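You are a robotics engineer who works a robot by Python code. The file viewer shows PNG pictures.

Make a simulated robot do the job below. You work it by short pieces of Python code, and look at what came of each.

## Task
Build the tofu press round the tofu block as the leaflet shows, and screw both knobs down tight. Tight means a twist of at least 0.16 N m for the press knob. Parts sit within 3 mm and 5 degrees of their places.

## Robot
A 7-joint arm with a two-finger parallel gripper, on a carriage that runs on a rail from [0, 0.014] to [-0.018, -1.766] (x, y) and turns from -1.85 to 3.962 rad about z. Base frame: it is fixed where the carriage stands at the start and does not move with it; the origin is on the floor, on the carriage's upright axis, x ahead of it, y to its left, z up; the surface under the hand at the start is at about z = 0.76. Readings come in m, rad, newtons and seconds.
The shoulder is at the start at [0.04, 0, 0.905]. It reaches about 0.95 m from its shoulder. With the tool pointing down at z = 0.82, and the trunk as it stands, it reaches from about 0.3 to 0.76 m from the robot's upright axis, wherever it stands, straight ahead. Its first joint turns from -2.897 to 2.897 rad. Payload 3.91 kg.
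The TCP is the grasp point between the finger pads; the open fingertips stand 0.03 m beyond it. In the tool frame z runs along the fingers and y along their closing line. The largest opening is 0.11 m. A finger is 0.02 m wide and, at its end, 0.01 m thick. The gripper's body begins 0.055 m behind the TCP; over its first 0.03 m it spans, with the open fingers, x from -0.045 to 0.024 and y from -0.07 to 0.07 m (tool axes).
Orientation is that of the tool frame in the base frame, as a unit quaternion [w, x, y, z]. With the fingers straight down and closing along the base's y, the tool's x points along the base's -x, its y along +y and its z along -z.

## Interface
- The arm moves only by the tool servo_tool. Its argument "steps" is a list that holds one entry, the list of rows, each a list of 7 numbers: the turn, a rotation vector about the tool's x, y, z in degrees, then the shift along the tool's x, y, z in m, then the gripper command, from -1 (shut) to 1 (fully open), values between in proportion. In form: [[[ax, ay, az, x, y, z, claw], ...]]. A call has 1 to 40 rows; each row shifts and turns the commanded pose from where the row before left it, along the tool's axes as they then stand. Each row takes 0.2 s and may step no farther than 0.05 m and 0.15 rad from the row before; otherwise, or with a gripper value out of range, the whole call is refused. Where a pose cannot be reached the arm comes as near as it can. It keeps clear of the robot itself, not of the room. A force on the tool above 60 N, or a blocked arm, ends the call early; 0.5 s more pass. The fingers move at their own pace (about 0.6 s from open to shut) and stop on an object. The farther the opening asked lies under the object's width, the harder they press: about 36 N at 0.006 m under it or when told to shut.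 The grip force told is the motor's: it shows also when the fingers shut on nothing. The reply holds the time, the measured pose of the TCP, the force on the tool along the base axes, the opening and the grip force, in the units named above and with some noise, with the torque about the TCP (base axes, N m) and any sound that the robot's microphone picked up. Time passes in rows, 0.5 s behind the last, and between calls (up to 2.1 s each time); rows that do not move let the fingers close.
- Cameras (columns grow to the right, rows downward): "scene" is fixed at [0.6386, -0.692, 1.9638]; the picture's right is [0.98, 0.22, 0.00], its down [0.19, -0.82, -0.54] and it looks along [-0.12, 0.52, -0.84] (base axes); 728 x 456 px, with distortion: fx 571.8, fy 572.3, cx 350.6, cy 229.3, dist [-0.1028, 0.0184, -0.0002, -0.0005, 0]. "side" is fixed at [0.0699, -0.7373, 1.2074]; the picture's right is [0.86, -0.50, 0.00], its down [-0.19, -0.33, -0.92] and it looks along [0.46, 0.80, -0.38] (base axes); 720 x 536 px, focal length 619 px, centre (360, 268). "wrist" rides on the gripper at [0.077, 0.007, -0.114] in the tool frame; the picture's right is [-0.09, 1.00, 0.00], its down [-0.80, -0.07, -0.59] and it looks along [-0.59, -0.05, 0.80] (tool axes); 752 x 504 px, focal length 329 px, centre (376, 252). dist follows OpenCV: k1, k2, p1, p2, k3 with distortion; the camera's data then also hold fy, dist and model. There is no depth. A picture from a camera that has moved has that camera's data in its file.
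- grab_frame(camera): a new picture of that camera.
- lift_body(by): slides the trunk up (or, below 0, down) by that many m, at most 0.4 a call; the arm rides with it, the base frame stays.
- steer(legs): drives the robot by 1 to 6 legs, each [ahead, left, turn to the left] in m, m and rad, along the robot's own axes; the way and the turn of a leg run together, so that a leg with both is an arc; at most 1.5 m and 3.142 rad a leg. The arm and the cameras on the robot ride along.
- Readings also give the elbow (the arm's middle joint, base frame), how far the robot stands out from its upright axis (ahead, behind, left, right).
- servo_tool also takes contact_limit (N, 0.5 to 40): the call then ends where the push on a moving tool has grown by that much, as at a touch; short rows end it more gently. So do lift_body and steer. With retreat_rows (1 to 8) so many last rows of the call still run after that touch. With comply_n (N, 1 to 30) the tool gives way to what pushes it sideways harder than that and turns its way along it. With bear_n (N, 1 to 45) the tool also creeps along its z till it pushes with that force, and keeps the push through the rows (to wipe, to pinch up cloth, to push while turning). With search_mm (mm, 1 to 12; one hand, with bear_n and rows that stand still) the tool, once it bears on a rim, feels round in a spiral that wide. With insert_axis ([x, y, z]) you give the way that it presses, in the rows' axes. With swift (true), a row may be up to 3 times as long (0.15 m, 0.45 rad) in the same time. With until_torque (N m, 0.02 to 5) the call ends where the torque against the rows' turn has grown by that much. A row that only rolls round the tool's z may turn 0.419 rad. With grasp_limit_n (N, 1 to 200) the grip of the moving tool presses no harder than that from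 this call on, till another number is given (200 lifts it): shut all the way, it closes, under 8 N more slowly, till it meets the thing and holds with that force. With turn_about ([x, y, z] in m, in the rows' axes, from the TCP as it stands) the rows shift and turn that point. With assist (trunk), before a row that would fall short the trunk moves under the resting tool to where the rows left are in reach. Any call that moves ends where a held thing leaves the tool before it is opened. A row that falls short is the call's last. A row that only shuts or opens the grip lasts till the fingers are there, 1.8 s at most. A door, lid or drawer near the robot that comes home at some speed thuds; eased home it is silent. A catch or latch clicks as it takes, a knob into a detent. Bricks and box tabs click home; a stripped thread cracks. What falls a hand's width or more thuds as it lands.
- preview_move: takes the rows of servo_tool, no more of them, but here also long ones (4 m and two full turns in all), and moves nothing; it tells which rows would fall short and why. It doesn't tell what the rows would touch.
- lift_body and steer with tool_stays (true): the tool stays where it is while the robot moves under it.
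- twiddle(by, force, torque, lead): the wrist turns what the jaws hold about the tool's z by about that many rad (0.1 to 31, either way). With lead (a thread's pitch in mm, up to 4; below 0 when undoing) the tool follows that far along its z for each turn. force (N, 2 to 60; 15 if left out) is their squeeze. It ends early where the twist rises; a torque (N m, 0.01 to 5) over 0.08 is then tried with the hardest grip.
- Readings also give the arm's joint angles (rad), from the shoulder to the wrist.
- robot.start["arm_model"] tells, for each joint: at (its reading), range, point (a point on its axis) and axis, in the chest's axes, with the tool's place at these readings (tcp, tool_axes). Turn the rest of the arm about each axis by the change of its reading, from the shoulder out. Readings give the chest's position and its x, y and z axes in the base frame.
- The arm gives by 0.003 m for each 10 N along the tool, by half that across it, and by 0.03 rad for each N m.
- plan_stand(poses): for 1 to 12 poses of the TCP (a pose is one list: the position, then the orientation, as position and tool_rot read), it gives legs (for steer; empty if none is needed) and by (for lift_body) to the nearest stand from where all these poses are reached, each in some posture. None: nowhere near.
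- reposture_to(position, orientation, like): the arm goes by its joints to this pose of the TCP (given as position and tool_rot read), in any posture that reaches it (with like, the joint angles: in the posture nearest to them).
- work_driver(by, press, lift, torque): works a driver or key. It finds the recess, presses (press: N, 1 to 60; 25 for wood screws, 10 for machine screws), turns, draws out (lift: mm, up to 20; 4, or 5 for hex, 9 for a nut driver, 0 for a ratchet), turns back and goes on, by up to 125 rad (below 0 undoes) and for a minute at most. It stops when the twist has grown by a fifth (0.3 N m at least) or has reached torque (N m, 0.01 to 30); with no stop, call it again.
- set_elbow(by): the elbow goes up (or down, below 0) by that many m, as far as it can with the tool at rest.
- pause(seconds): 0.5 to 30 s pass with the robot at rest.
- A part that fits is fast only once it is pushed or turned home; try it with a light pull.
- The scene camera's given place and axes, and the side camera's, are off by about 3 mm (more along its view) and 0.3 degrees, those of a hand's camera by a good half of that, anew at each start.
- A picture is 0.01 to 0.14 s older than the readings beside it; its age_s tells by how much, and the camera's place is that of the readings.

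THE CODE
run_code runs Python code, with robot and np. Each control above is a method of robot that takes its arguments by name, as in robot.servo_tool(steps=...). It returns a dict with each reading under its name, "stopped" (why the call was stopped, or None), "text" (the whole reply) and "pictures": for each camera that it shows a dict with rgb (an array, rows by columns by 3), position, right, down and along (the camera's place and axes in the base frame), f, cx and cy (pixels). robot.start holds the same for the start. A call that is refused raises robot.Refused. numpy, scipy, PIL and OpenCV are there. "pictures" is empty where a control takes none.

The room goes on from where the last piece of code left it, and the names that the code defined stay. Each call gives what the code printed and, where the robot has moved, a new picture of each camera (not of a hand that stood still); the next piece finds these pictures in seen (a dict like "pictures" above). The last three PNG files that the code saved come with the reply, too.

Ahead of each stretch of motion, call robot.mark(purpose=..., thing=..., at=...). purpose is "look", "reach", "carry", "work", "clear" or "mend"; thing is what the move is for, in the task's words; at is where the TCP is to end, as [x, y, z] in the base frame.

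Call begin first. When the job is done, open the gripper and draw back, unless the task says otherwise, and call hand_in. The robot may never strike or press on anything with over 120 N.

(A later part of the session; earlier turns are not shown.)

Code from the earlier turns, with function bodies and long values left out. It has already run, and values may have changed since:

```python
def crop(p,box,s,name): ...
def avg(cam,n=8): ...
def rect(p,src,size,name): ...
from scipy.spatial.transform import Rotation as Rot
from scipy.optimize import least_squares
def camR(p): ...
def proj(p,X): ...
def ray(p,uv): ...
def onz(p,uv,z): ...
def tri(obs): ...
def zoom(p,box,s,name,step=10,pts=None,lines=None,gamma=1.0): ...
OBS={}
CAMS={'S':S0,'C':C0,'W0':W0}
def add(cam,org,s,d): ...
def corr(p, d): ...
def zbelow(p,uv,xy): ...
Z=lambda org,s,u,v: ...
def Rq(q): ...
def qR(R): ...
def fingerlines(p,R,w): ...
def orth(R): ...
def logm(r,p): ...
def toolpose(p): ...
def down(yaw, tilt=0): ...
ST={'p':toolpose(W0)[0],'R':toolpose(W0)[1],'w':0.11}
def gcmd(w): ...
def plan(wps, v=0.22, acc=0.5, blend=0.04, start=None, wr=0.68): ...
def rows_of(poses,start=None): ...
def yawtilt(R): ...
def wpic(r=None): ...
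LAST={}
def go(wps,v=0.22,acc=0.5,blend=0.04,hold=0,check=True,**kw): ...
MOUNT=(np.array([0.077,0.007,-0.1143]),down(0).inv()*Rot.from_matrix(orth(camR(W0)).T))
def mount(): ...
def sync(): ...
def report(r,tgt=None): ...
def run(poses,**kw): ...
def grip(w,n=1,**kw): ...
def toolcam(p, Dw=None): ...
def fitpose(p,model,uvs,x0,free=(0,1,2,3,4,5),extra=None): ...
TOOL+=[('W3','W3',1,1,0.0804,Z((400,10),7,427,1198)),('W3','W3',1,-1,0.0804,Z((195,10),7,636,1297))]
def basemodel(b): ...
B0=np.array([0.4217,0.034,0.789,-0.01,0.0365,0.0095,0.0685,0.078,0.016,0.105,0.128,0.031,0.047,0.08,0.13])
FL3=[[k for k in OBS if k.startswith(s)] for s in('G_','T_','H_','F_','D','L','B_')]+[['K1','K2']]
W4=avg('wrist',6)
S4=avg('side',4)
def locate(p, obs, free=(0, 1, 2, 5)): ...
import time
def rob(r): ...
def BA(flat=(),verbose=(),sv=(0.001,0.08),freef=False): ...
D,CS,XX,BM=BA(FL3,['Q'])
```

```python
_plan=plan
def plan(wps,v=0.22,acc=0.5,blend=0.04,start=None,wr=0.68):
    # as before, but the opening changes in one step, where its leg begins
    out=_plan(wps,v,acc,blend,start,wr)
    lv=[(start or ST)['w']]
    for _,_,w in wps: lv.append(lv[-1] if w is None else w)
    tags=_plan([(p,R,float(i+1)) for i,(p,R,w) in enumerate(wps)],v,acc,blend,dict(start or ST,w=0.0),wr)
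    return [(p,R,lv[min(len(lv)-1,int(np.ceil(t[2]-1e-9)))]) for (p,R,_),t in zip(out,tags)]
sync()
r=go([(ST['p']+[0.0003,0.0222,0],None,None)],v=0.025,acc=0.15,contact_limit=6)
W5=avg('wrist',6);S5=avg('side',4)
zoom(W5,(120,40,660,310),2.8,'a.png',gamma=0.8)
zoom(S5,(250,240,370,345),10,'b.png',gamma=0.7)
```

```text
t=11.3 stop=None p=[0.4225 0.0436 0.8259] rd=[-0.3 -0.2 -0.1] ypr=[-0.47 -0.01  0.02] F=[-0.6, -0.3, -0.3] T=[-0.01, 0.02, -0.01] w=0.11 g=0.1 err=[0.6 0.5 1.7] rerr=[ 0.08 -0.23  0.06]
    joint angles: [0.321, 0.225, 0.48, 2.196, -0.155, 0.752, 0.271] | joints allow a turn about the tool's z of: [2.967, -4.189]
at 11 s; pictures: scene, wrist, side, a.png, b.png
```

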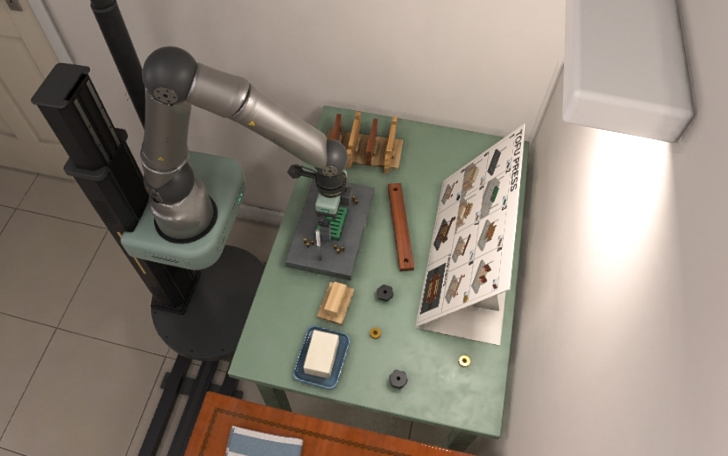

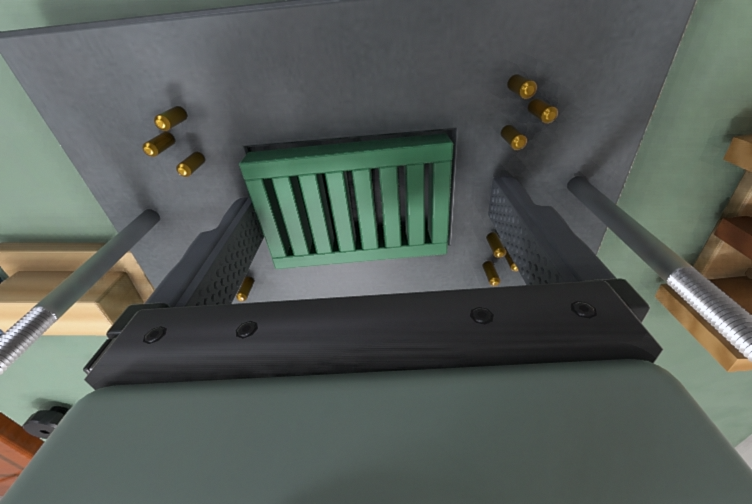

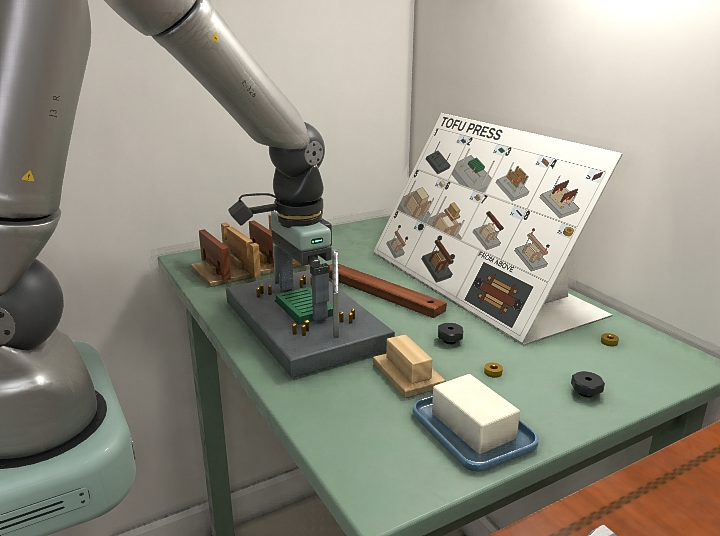

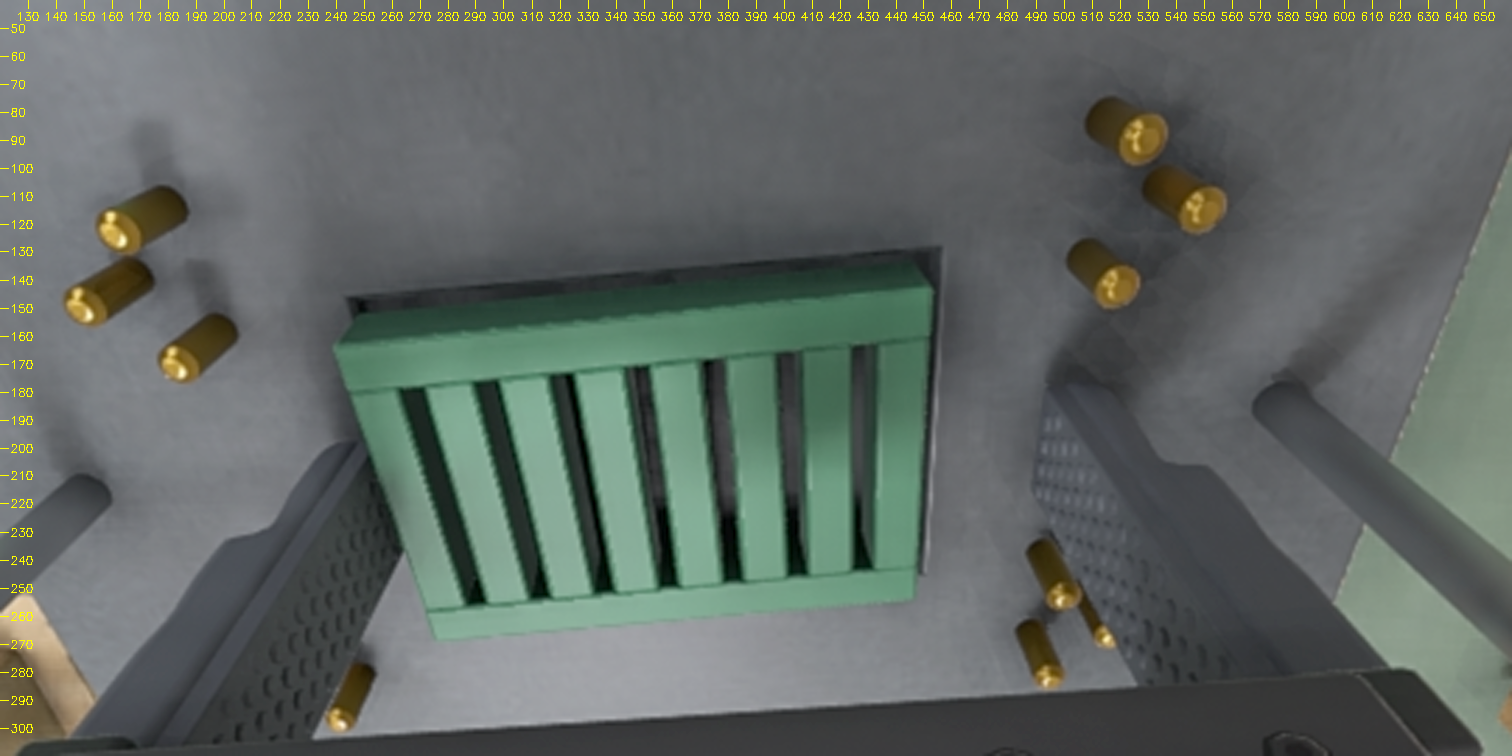

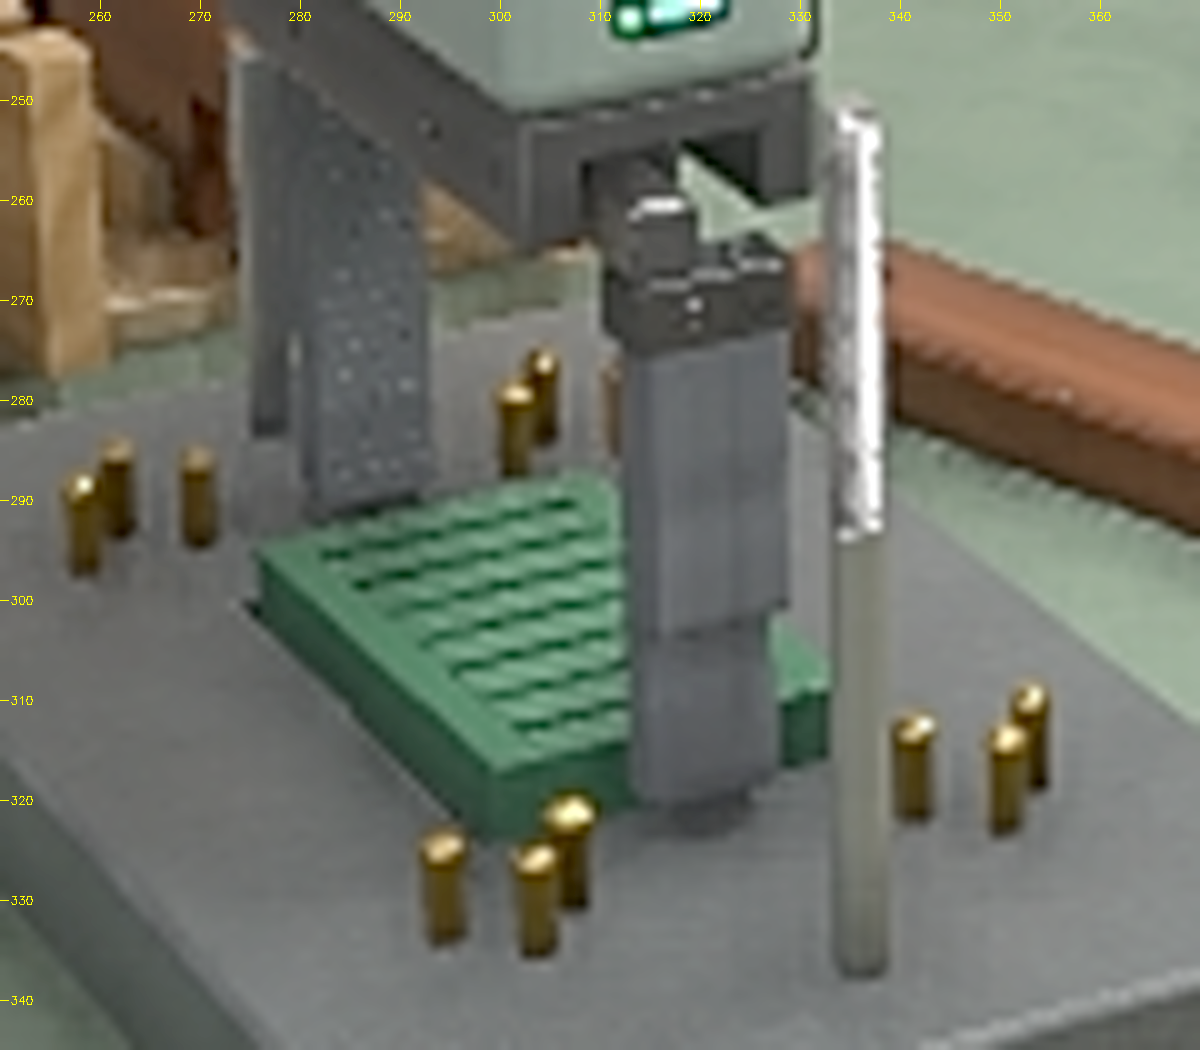

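```python
CAMS['W5']=W5
add('W5',(120,40),2.8,dict(g_nLo=(115,234),g_nLe=(82,307),g_nLi=(175,365),g_nRo=(339,721),g_fLo=(1146,137),g_fLe=(1206,209),g_fLi=(1118,288),g_fRi=(1065,597),g_fRo=(1049,677),r_nL=(344,297),r_fL=(942,246),U_nL=(333,349),U_fL=(933,288),U_fR=(914,598),U_nR=(436,640)))
add('S3',(250,240),10,dict(U_fL=(254,551),U_nL=(497,770),U_fR=(581,470)))
dx=locate(W5,[(k,uv) for k in OBS for c,uv in OBS[k] if c=='W5' and k[0]!='U'])
T5=toolcam(W5);tp,tR=toolpose(W5);tp=tp+dx[:3];tR=Rot.from_rotvec(dx[3:])*tR
def wcam(p,dx):
    tp,tR=toolpose(p);tp=tp+dx[:3];tR=Rot.from_rotvec(dx[3:])*tR
    q=dict(p);q['position']=tp+tR.apply(MOUNT[0]);q['right'],q['down'],q['along']=(tR*MOUNT[1]).as_matrix().T
    return corr(q,D['W'])
c5=wcam(W5,dx)
m=np.array([[-.0285,-.0444,0],[-.0285,.0444,0],[.0285,.0444,0],[.0285,-.0444,0]])
fitpose(c5,m,[OBS[k][0][1] for k in('U_nL','U_fL','U_fR','U_nR')],[0.4225,0.033,0.8,0,0,0])
for k in('U_nL','U_fL','U_fR'):print(k,tri([(c5,OBS[k][0][1]),(CS['S'],OBS[k][1][1])]))
for k in XX:
    if k[0] in 'DL':print(k,XX[k].round(4))
```

```text
locate d= [ 1.1 -2.  -0. ] [-0.08 -0.05 -0.02] rms 0.34 -> [0.4235 0.0416 0.8259] [-0.49 -0.06 -0.05]
fit [423.6  32.2 802.7] [-2.14  0.82 -0.68] res [-0.1 -0.4 -0.2  0.4  0.3 -0.3  0.1  0.2]
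U_nL (array([ 0.3952, -0.0126,  0.803 ]), array([ 0. , -0.3,  0.9, -0.5]))
U_fL (array([0.3956, 0.0772, 0.8006]), array([ 0. , -0.2,  0.6, -0.3]))
U_fR (array([0.4509, 0.0757, 0.8028]), array([-0. , -0.3,  0.6, -0.5]))
D1_fL [0.3608 0.3519 0.8292]
D1_fR [0.3716 0.3534 0.8291]
D1_nL [0.366  0.2372 0.8291]
D1_nR [0.3774 0.2381 0.8291]
L1_fL [0.4094 0.3726 0.8293]
L1_fR [0.4218 0.374  0.8293]
L1_nL [0.4168 0.2225 0.8293]
L1_nR [0.4285 0.2238 0.8293]
D2_fL [0.4609 0.3573 0.8291]
D2_fR [0.4718 0.3583 0.8291]
D2_nR [0.4767 0.2434 0.8292]
L2_fL [0.5087 0.3758 0.8293]
L2_nL [0.5164 0.2281 0.8293]
L2_nR [0.528  0.2292 0.8293]
at 11 s; pictures: none, as the robot has not moved
```

```python
sync()
r=go([(ST['p']+[0.0,0.0016,0],None,None)],v=0.01,acc=0.1,contact_limit=5)
W6=avg('wrist',6);S6=avg('side',4)
zoom(W6,(120,40,660,310),2.8,'a.png',gamma=0.8)
zoom(S6,(250,240,370,345),10,'b.png',gamma=0.7)
```

```text
t=12.1 stop=None p=[0.4226 0.0453 0.8265] rd=[-1.7  1.  -1.3] ypr=[-0.47  0.1   0.01] F=[-0.1, 0.1, 0.8] T=[0.0, -0.03, -0.02] w=0.11 g=0.1 err=[0.2 0.1 0.6] rerr=[-0.01  0.11  0.  ]
    joint angles: [0.319, 0.223, 0.482, 2.197, -0.154, 0.75, 0.274] | joints allow a turn about the tool's z of: [2.793, -4.189]
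at 12 s; pictures: scene, wrist, side, a.png, b.png
```

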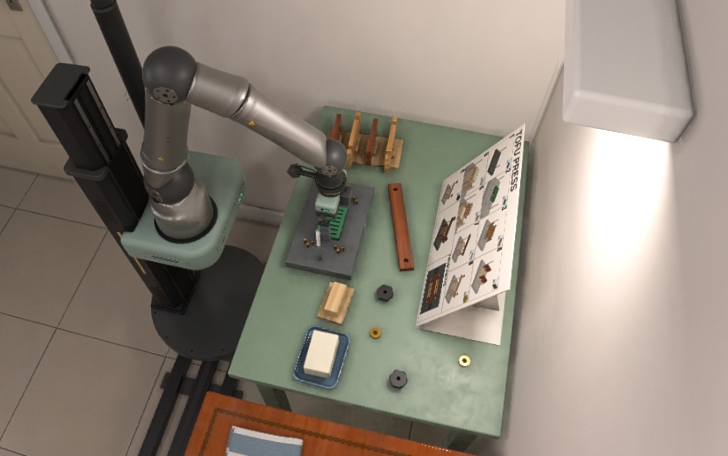

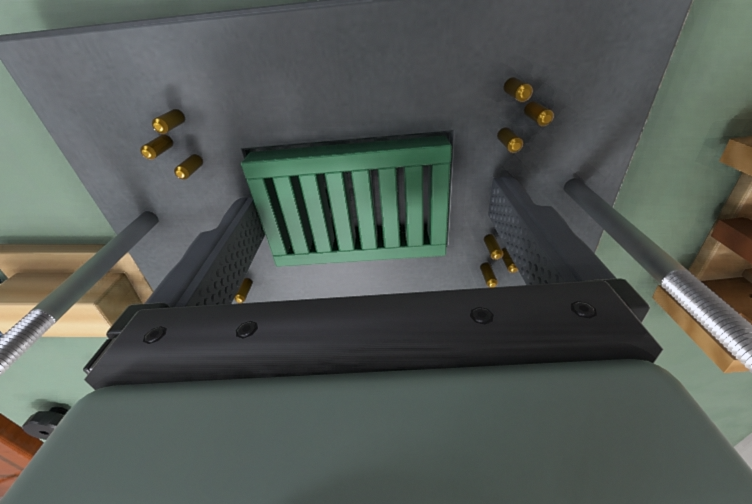

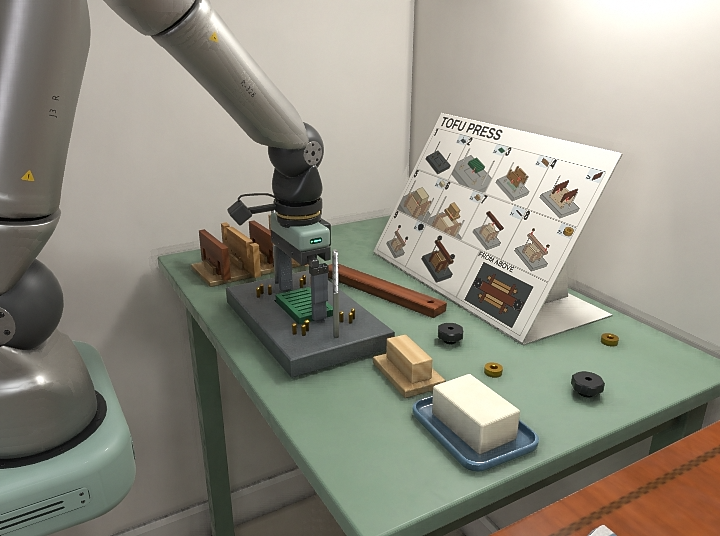

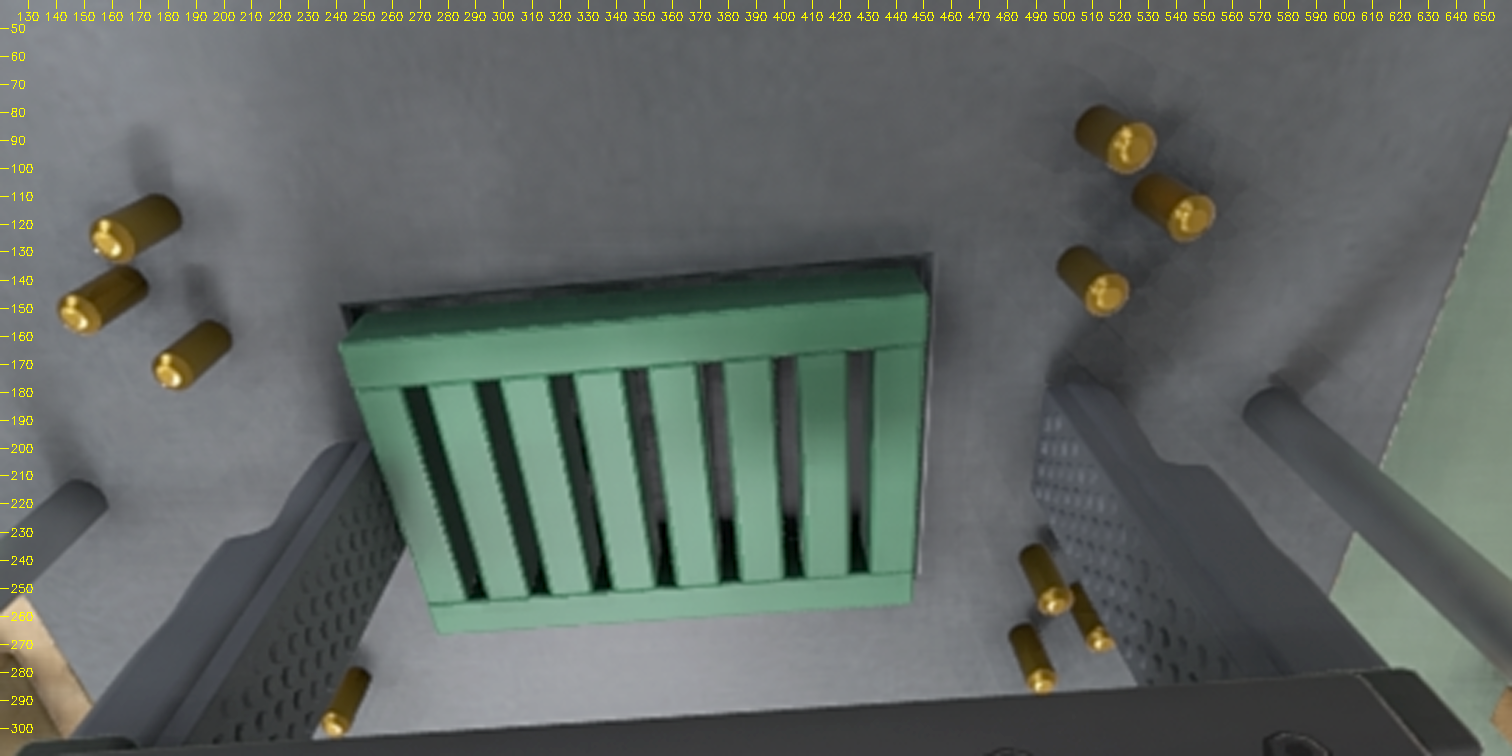

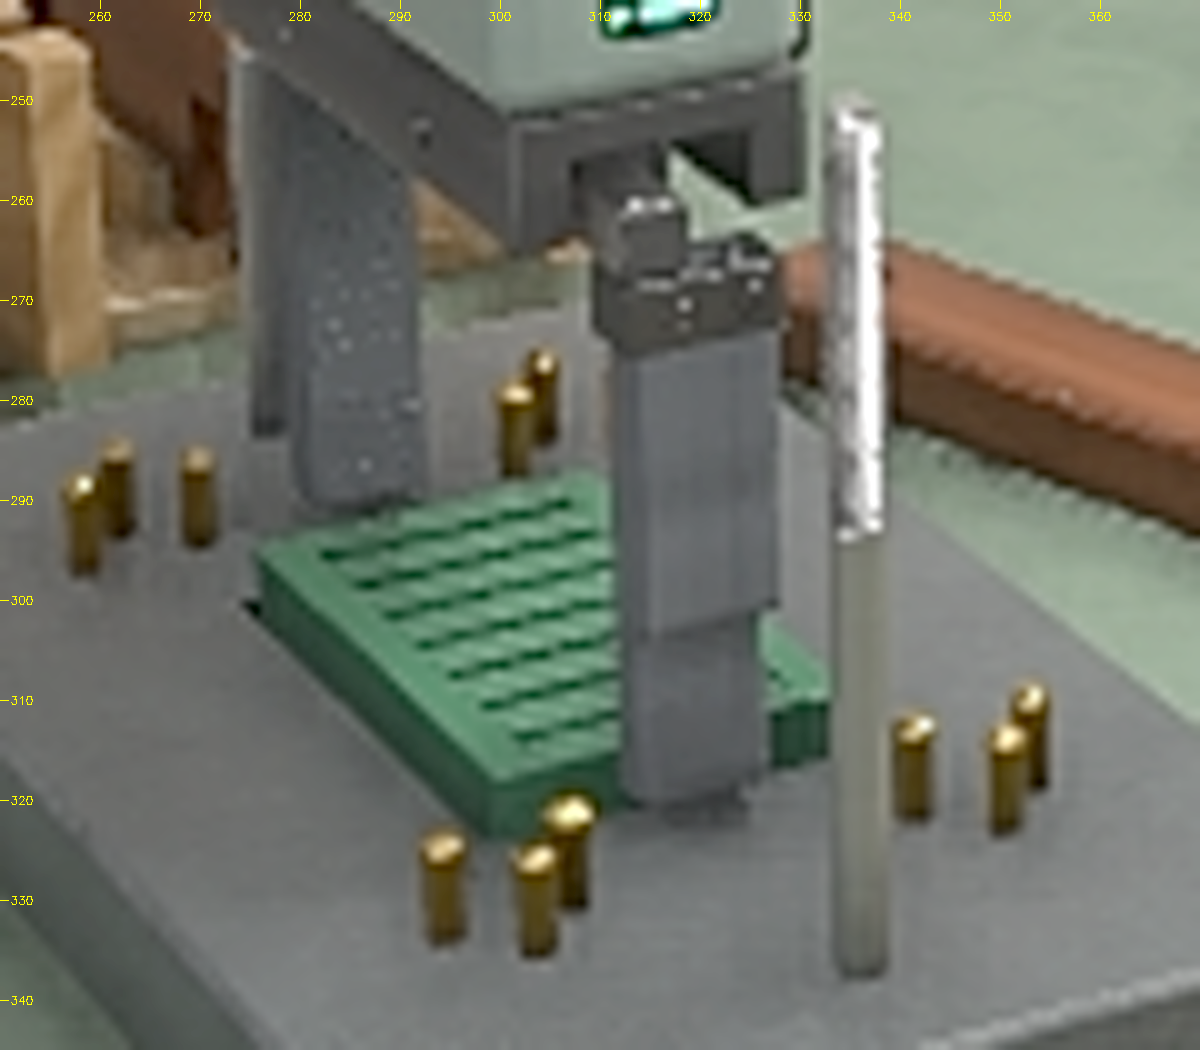

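```python
def both(r=None):
    tp,tR=toolpose(wpic()); r=r or LAST['r']; return (tp+np.array(r['position']))/2,tR
def sync(): 
    p,R=both(); ST.update(p=p,R=R)
def run(poses,**kw):
    r=robot.servo_tool(steps=[rows_of(poses)],**kw)
    report(r,poses[-1]); ST.update(p=(LAST['p']+np.array(r['position']))/2,R=LAST['R'],w=poses[-1][2]); return r
sync()
L1=np.mean([XX['L1_'+k] for k in('fL','fR','nL','nR')],0);print(L1)
robot.mark(purpose='reach',thing='first light side wall',at=[float(L1[0]),float(L1[1]),0.834])
r=go([([0.4222,0.041,0.87],None,None),([0.4222,0.05,0.985],down(25),0.036),([L1[0],L1[1],0.985],down(92.7),None),([L1[0],L1[1],0.885],None,None)],blend=0.05)
W7=avg('wrist',6);S7=avg('side',4)
zoom(corr(W7,D['W']),(130,0,640,300),3,'a.png',gamma=0.8,pts=list(XX.values()))
zoom(S7,(250,270,370,345),10,'b.png',gamma=0.7)
```

```text
[0.41912644 0.29821854 0.82931361]
t=16.0 stop=None p=[0.4214 0.2952 0.8825] rd=[-0.7  1.6 -2. ] ypr=[92.67 -0.47 -0.16] F=[0.7, 0.4, 0.1] T=[0.05, -0.01, -0.01] w=0.0363 g=0.0 err=[ 2.3 -3.  -2.5] rerr=[-0.16 -0.47 -0.03]
    joint angles: [-0.042, 0.431, 0.787, 1.82, -0.361, 1.033, -0.646] | joints allow a turn about the tool's z of: [4.014, -2.967]
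at 16 s; pictures: scene, wrist, side, a.png, b.png
```

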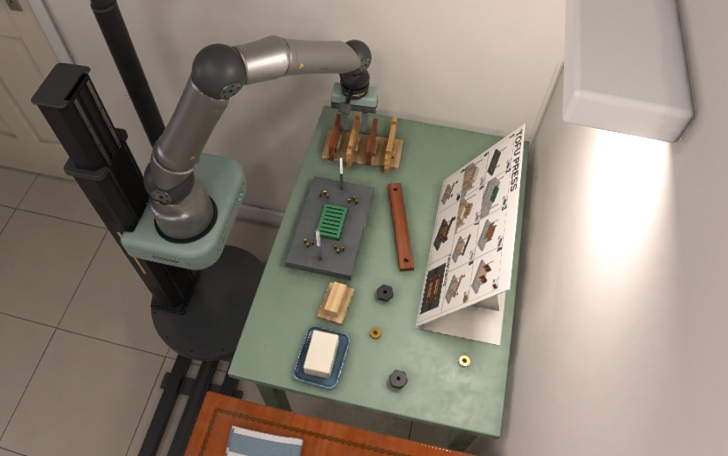

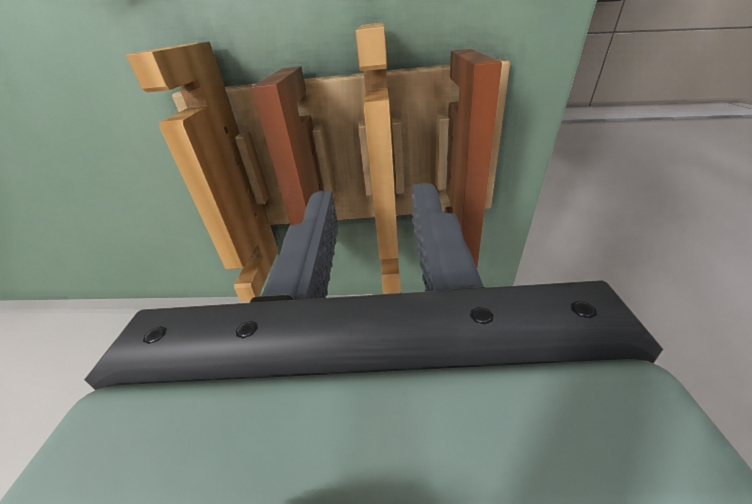

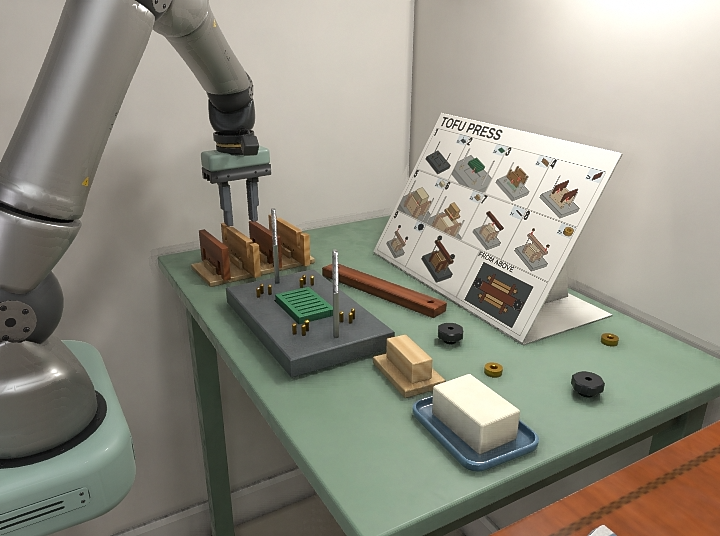

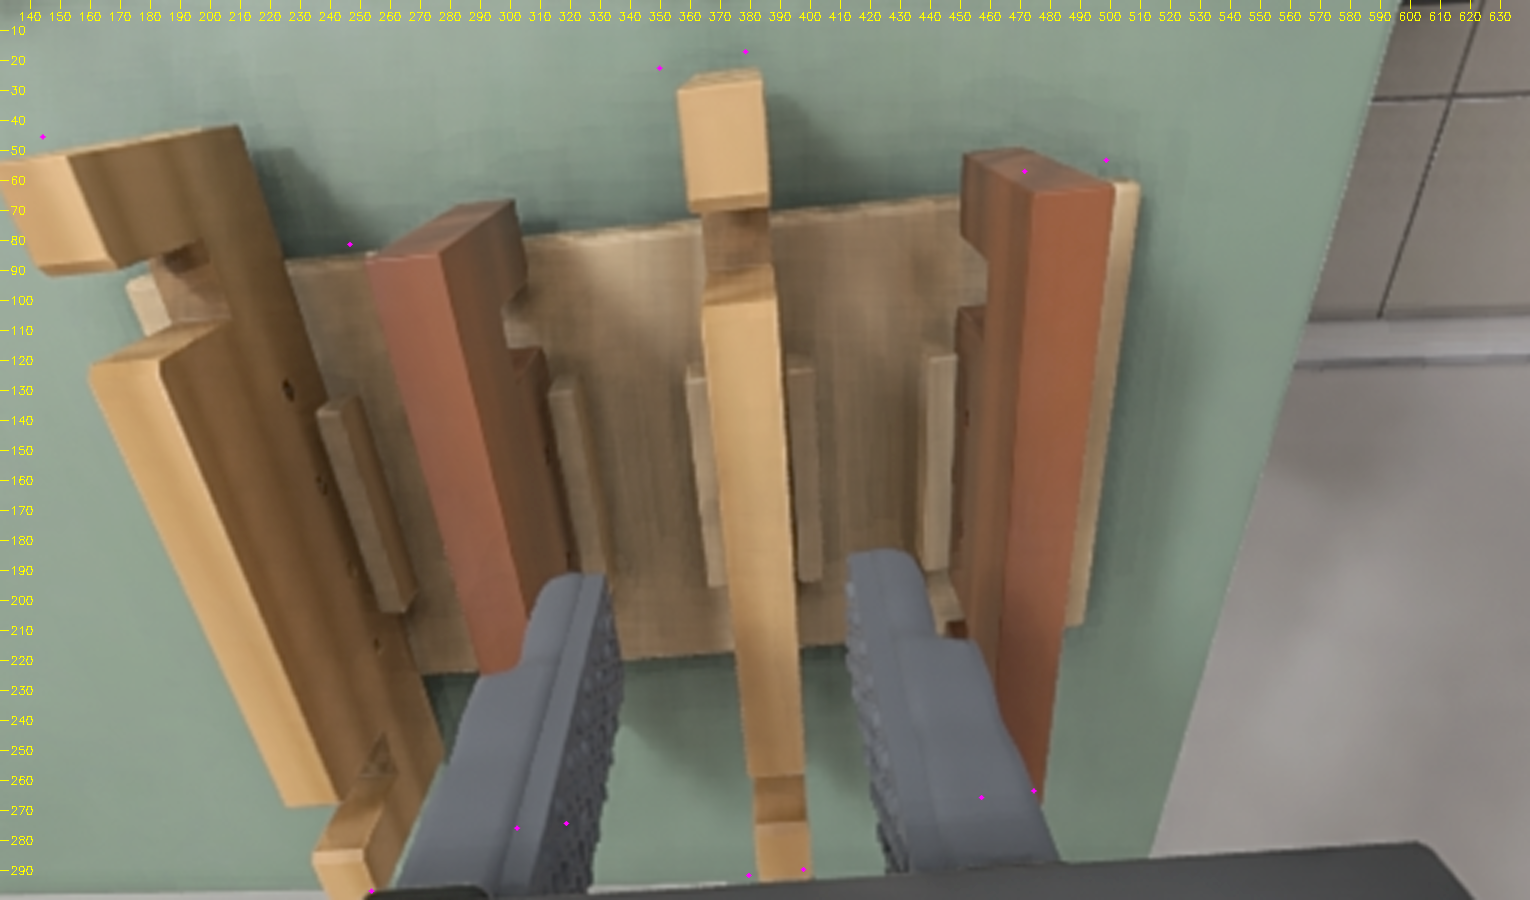

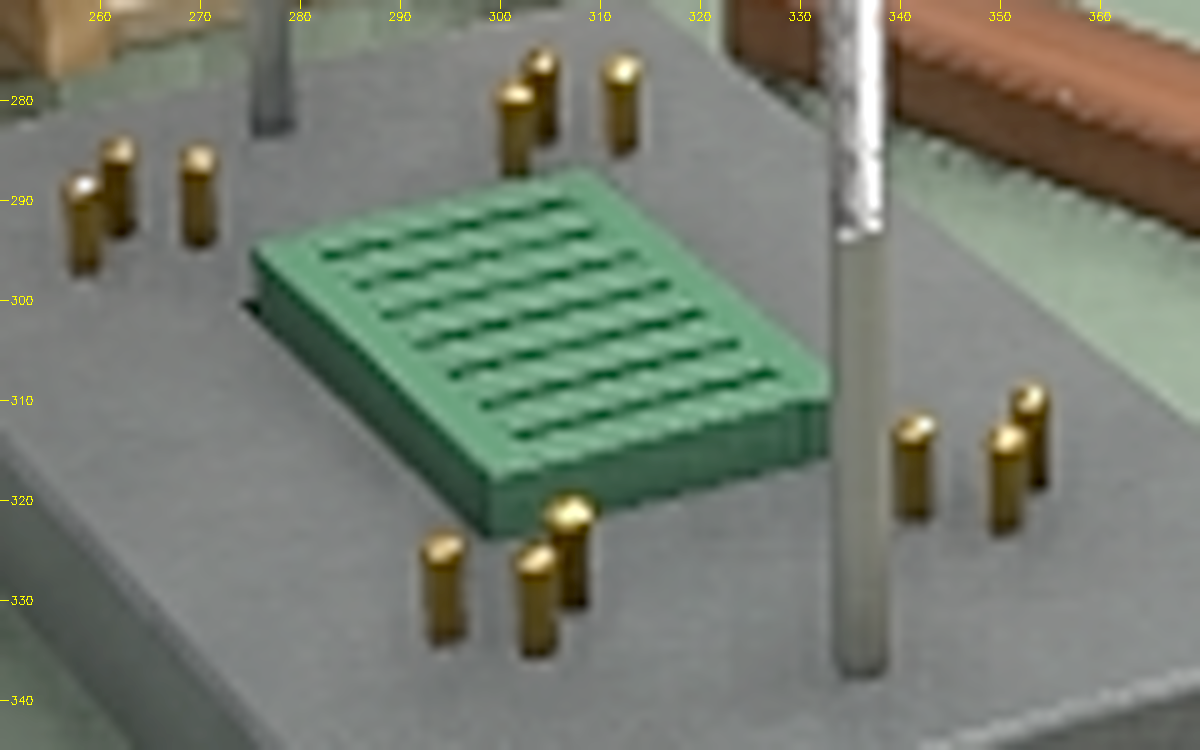

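```python
zz=lambda u,v:Z((130,0),3,u,v)
T7=toolcam(W7)
tp,tR=ST['p'],ST['R']
c7=wcam(W7,np.r_[ST['p']-toolpose(W7)[0],0,0,0])
def f(x):
    cx1,cy1,y1,cx2,cy2,y2,z,a,b,t,h=x;r=[]
    def P(cx,cy,yw,s,l,dz=0): return np.array([cx,cy,z+dz])+Rot.from_euler('z',yw).apply([s*t/2,l,0])
    for s,l,uv in((1,-.075,(678,92)),(-1,-.075,(762,82)),(1,-a,(689,200)),(-1,-a,(769,192)),(1,-b,(703,307)),(-1,-b,(777,299)),(1,b,(749,778)),(-1,b,(803,774)),(1,a,(755,824)),(-1,a,(806,820))):
        r+=list(proj(c7,P(cx1,cy1,y1,s,l))[0]-zz(*uv))
    for s,l,uv in((-1,-.075,(67,156)),(-1,-b,(160,363)),(1,-b,(89,372)),(-1,b,(338,802)),(1,b,(286,807)),(-1,a,(363,851)),(1,a,(313,854))):
        r+=list(proj(c7,P(cx2,cy2,y2,s,l))[0]-zz(*uv))
    r+=list(proj(c7,P(cx2,cy2,y2,-1,-.075,-h))[0]-zz(238,126))
    r+=[(np.hypot(cx2-cx1,cy2-cy1)-0.0997)/0.001]
    return r
q=least_squares(f,[0.419,0.298,0.05,0.519,0.303,0.05,0.829,0.06,0.046,0.012,0.06],x_scale=0.001);print(q.x.round(4),np.degrees(q.x[[2,5]]),q.fun.round(1))
zt=q.x[6]
for n,uv in dict(D2_nL=(441,253),D2_nR=(366,260),D1_nR=(1032,193),D1_nL=(1114,186)).items(): print(n,onz(c7,zz(*uv),zt).round(4))
print(ST['p'])
```

```text
[0.4167 0.3018 0.0448 0.5177 0.3069 0.0446 0.8251 0.0611 0.0463 0.0117
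 0.0587] [2.56907473 2.55677009] [ 0.3 -1.  -0.  -0.6  0.4  0.6 -0.1  0.7 -0.6  0.4 -0.6  0.7 -0.1 -1.3
  0.2 -1.2 -0.3  0.9  0.2  1.1  1.2  0.6 -1.2 -0.3 -0.5 -1.2  1.   0.2
  1.  -0.4 -0.3  0.6 -0.3  0.6 -0.  -0.   1.3]
D2_nL [0.4639 0.2464 0.8251]
D2_nR [0.4756 0.2469 0.8251]
D1_nR [0.3749 0.242  0.8251]
D1_nL [0.363  0.2416 0.8251]
[0.42106819 0.29601516 0.88151057]
at 16 s; pictures: none, as the robot has not moved
```

```python
r=go([([0.4167,0.3018,0.862],down(92.6),None),([0.4167,0.3018,0.8305],None,None)],v=0.08,acc=0.25,blend=0.01)
r=grip(0.0,grasp_limit_n=200)
W8=avg('wrist',6)
zoom(W8,(300,0,460,300),5,'a.png',gamma=0.9)
```

```text
t=17.3 stop=None p=[0.4147 0.3045 0.8328] rd=[-0.1 -1.  -1.1] ypr=[ 9.253e+01  6.000e-02 -3.000e-01] F=[0.5, -0.8, 0.3] T=[-0.04, 0.01, -0.03] w=0.0363 g=0.0 err=[-2.   2.7  2.3] rerr=[-0.3   0.06 -0.07]
    joint angles: [-0.101, 0.503, 0.742, 1.869, -0.422, 0.934, -0.576] | joints allow a turn about the tool's z of: [4.887, -2.967]
t=17.9 stop=None p=[0.4149 0.3031 0.8325] rd=[ 0.  -0.1 -0.3] ypr=[92.62  0.21  0.2 ] F=[-0.1, 0.5, 0.0] T=[0.0, -0.02, 0.03] w=0.0115 g=36.0 err=[ 0.2 -0.9  0.2] rerr=[0.51 0.15 0.09]
    mean force: [-0.05, 0.03, -0.04] | joint angles: [-0.094, 0.503, 0.745, 1.873, -0.417, 0.927, -0.583] | joints allow a turn about the tool's z of: [4.887, -2.967]
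at 18 s; pictures: scene, wrist, side, a.png
```

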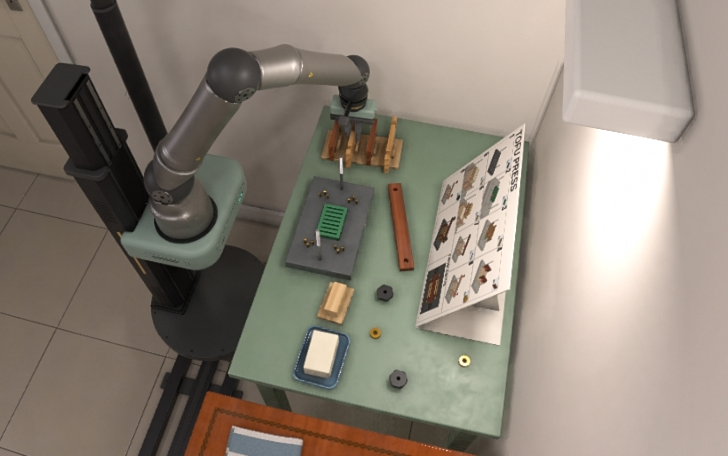

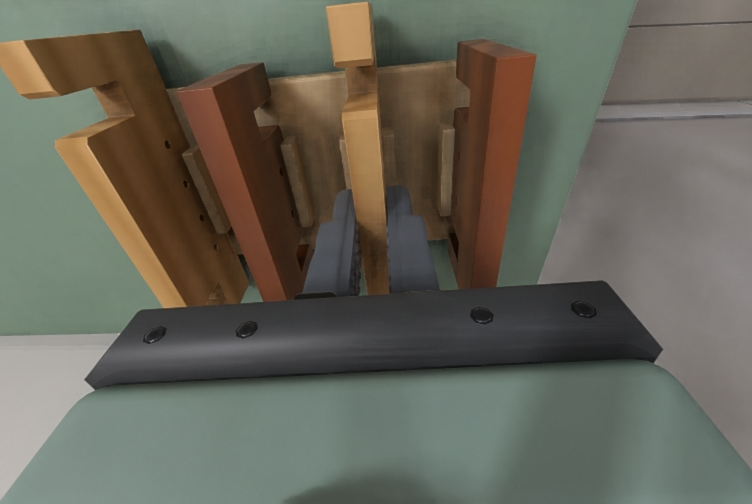

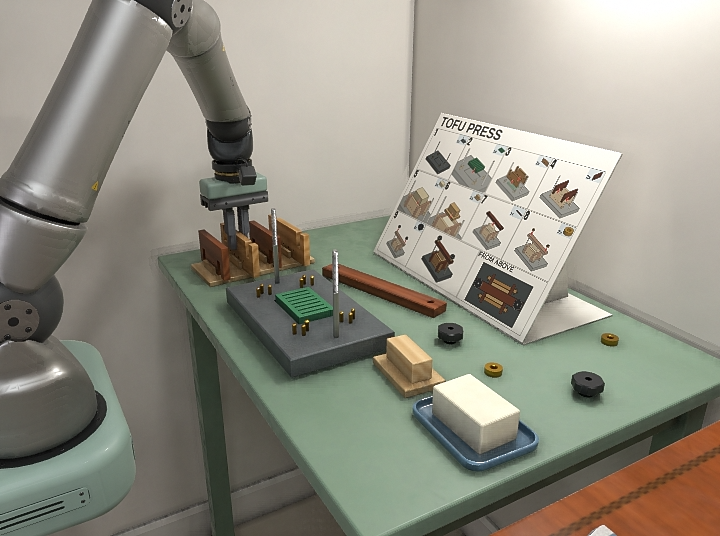

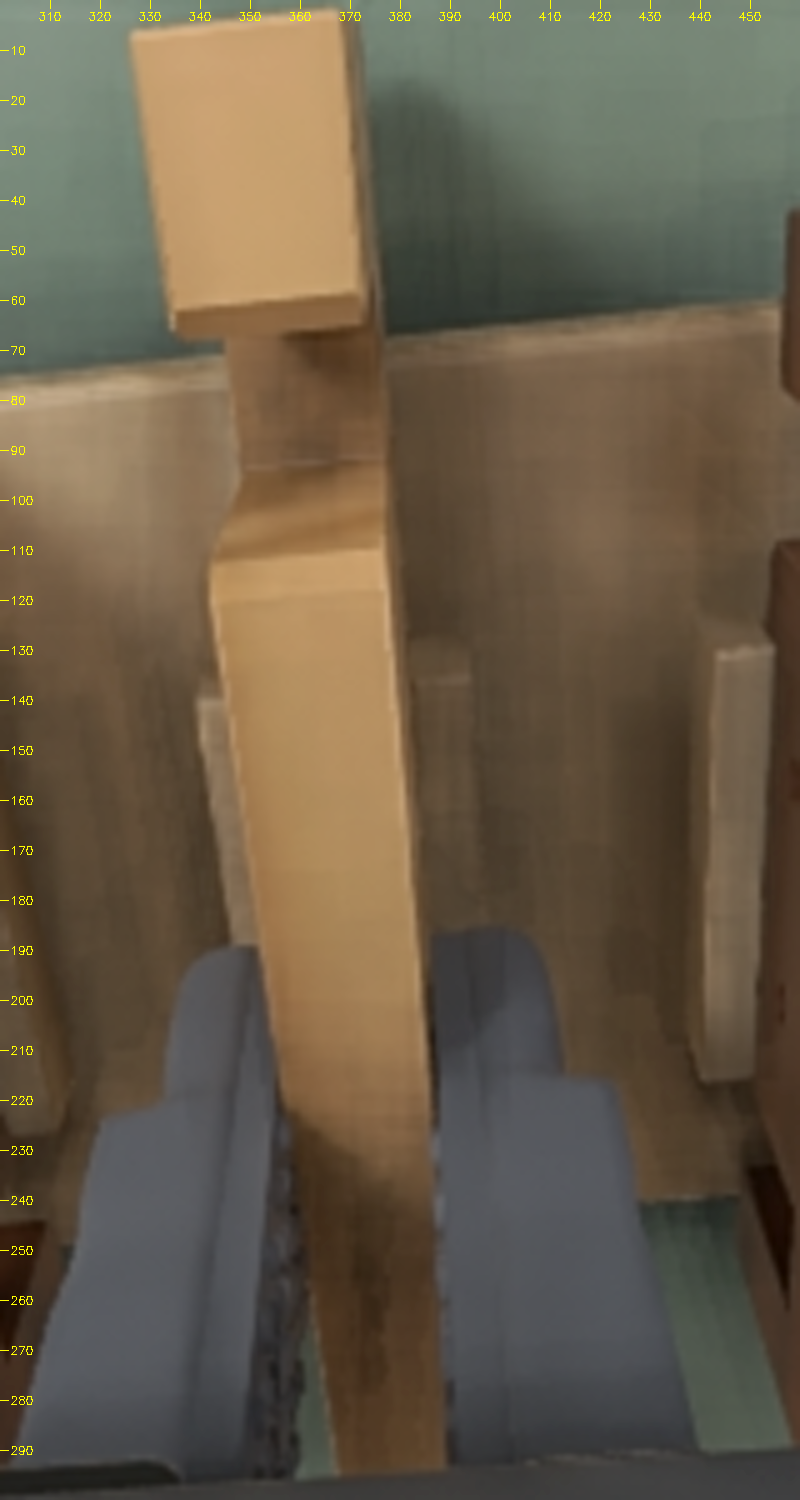

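```python
def run(poses,**kw):
    r=robot.servo_tool(steps=[rows_of(poses)],**kw)
    report(r,poses[-1]); ST.update(p=poses[-1][0],R=poses[-1][1],w=poses[-1][2])
    if r['stopped'] or 'measured one' in r['text'] or any(k in kw for k in('bear_n','comply_n')): sync()
    return r
def wallfit(p,org,s,pk,z0=0.007):
    # pk: end(L,R), block edge(L,R), main edge(L,R) as seen left/right in the picture, then a far pair on the long edges
    T=toolcam(p);U=[Z(org,s,*a) for a in pk];h=0.0057
    def f(x):
        R=Rot.from_euler('z',x[3]);r=[]
        for (l,sy),uv in zip([(l,sy) for l in(.075,.0613,.0460,x[4]) for sy in(-1,1)],U):
            r+=list(proj(T,R.apply([l,sy*h,0])+x[:3])[0]-uv)
        return r+[(x[2]-z0)/0.002]
    q=least_squares(f,[0,0,z0,0,-0.03],x_scale=0.001);print('wall in tool',(q.x[:3]*1000).round(1),np.degrees(q.x[3]).round(2),q.fun.round(1));return q.x
hw=wallfit(W8,(300,0),5,[(130,33),(343,8),(168,311),(356,291),(216,602),(386,588),(338,1470),(445,1466)])
def B(x,y,z=0): return np.array([BM[0],BM[1],BM[2]])+Rot.from_euler('z',BM[3]).apply([x,y,z])
BY=np.degrees(BM[3]);print(B(0.0368,0),BY)
sync()
robot.mark(purpose='carry',thing='first light side wall',at=[float(v) for v in B(0.0368,0,0.067)])
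p=ST['p'].copy();t=B(0.0368,0)
r=go([([p[0],p[1],0.86],None,None),([p[0]+0.005,p[1]-0.005,0.93],None,None),([0.459,0.24,0.945],down(90+BY),None),([t[0],t[1],0.945],None,None),([t[0],t[1],0.885],None,None)],v=0.15,acc=0.3,blend=0.03,hold=2) if False else None
```

```text
wall in tool [ 1.9 -0.5  0.7] 0.33 [ 0.1 -0.3 -0.5  0.2  0.5  1.9  1.4  2.2 -1.5 -2.2 -0.3 -2.5 -1.4  0.4
  1.7 -0.3 -3.1]
[0.45929199 0.03262394 0.79130853] -0.7345551510050466
at 18 s; pictures: none, as the robot has not moved
```

```python
p=ST['p'].copy();t=B(0.0368,0.002)
r=go([([p[0],p[1],0.93],None,None),([0.459,0.26,0.968],down(90+BY),None),([t[0],t[1]+0.02,0.968],None,None),([t[0],t[1],0.92],None,None),([t[0],t[1],0.882],None,None)],v=0.17,acc=0.25,blend=0.03,hold=2)
W9=avg('wrist',6);S9=avg('side',4)
zoom(corr(W9,D['W']),(240,0,620,300),4,'a.png',gamma=0.8,pts=list(XX.values()))
zoom(S9,(250,230,380,345),9,'b.png',gamma=0.7)
```

```text
t=22.0 stop=None p=[0.4605 0.0357 0.8841] rd=[-0.   0.9 -1.3] ypr=[ 8.9e+01 -8.0e-02 -4.8e-01] F=[-0.5, 0.3, -1.0] T=[-0.02, -0.01, 0.03] w=0.0115 g=36.0 err=[1.2 1.1 2.1] rerr=[-0.48 -0.08 -0.27]
    mean force: [0.47, 0.16, -0.88] | joint angles: [0.531, 0.241, 0.703, 2.016, -0.201, 0.949, -1.279] | joints allow a turn about the tool's z of: [4.363, -2.618]
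at 22 s; pictures: scene, wrist, side, a.png, b.png
```

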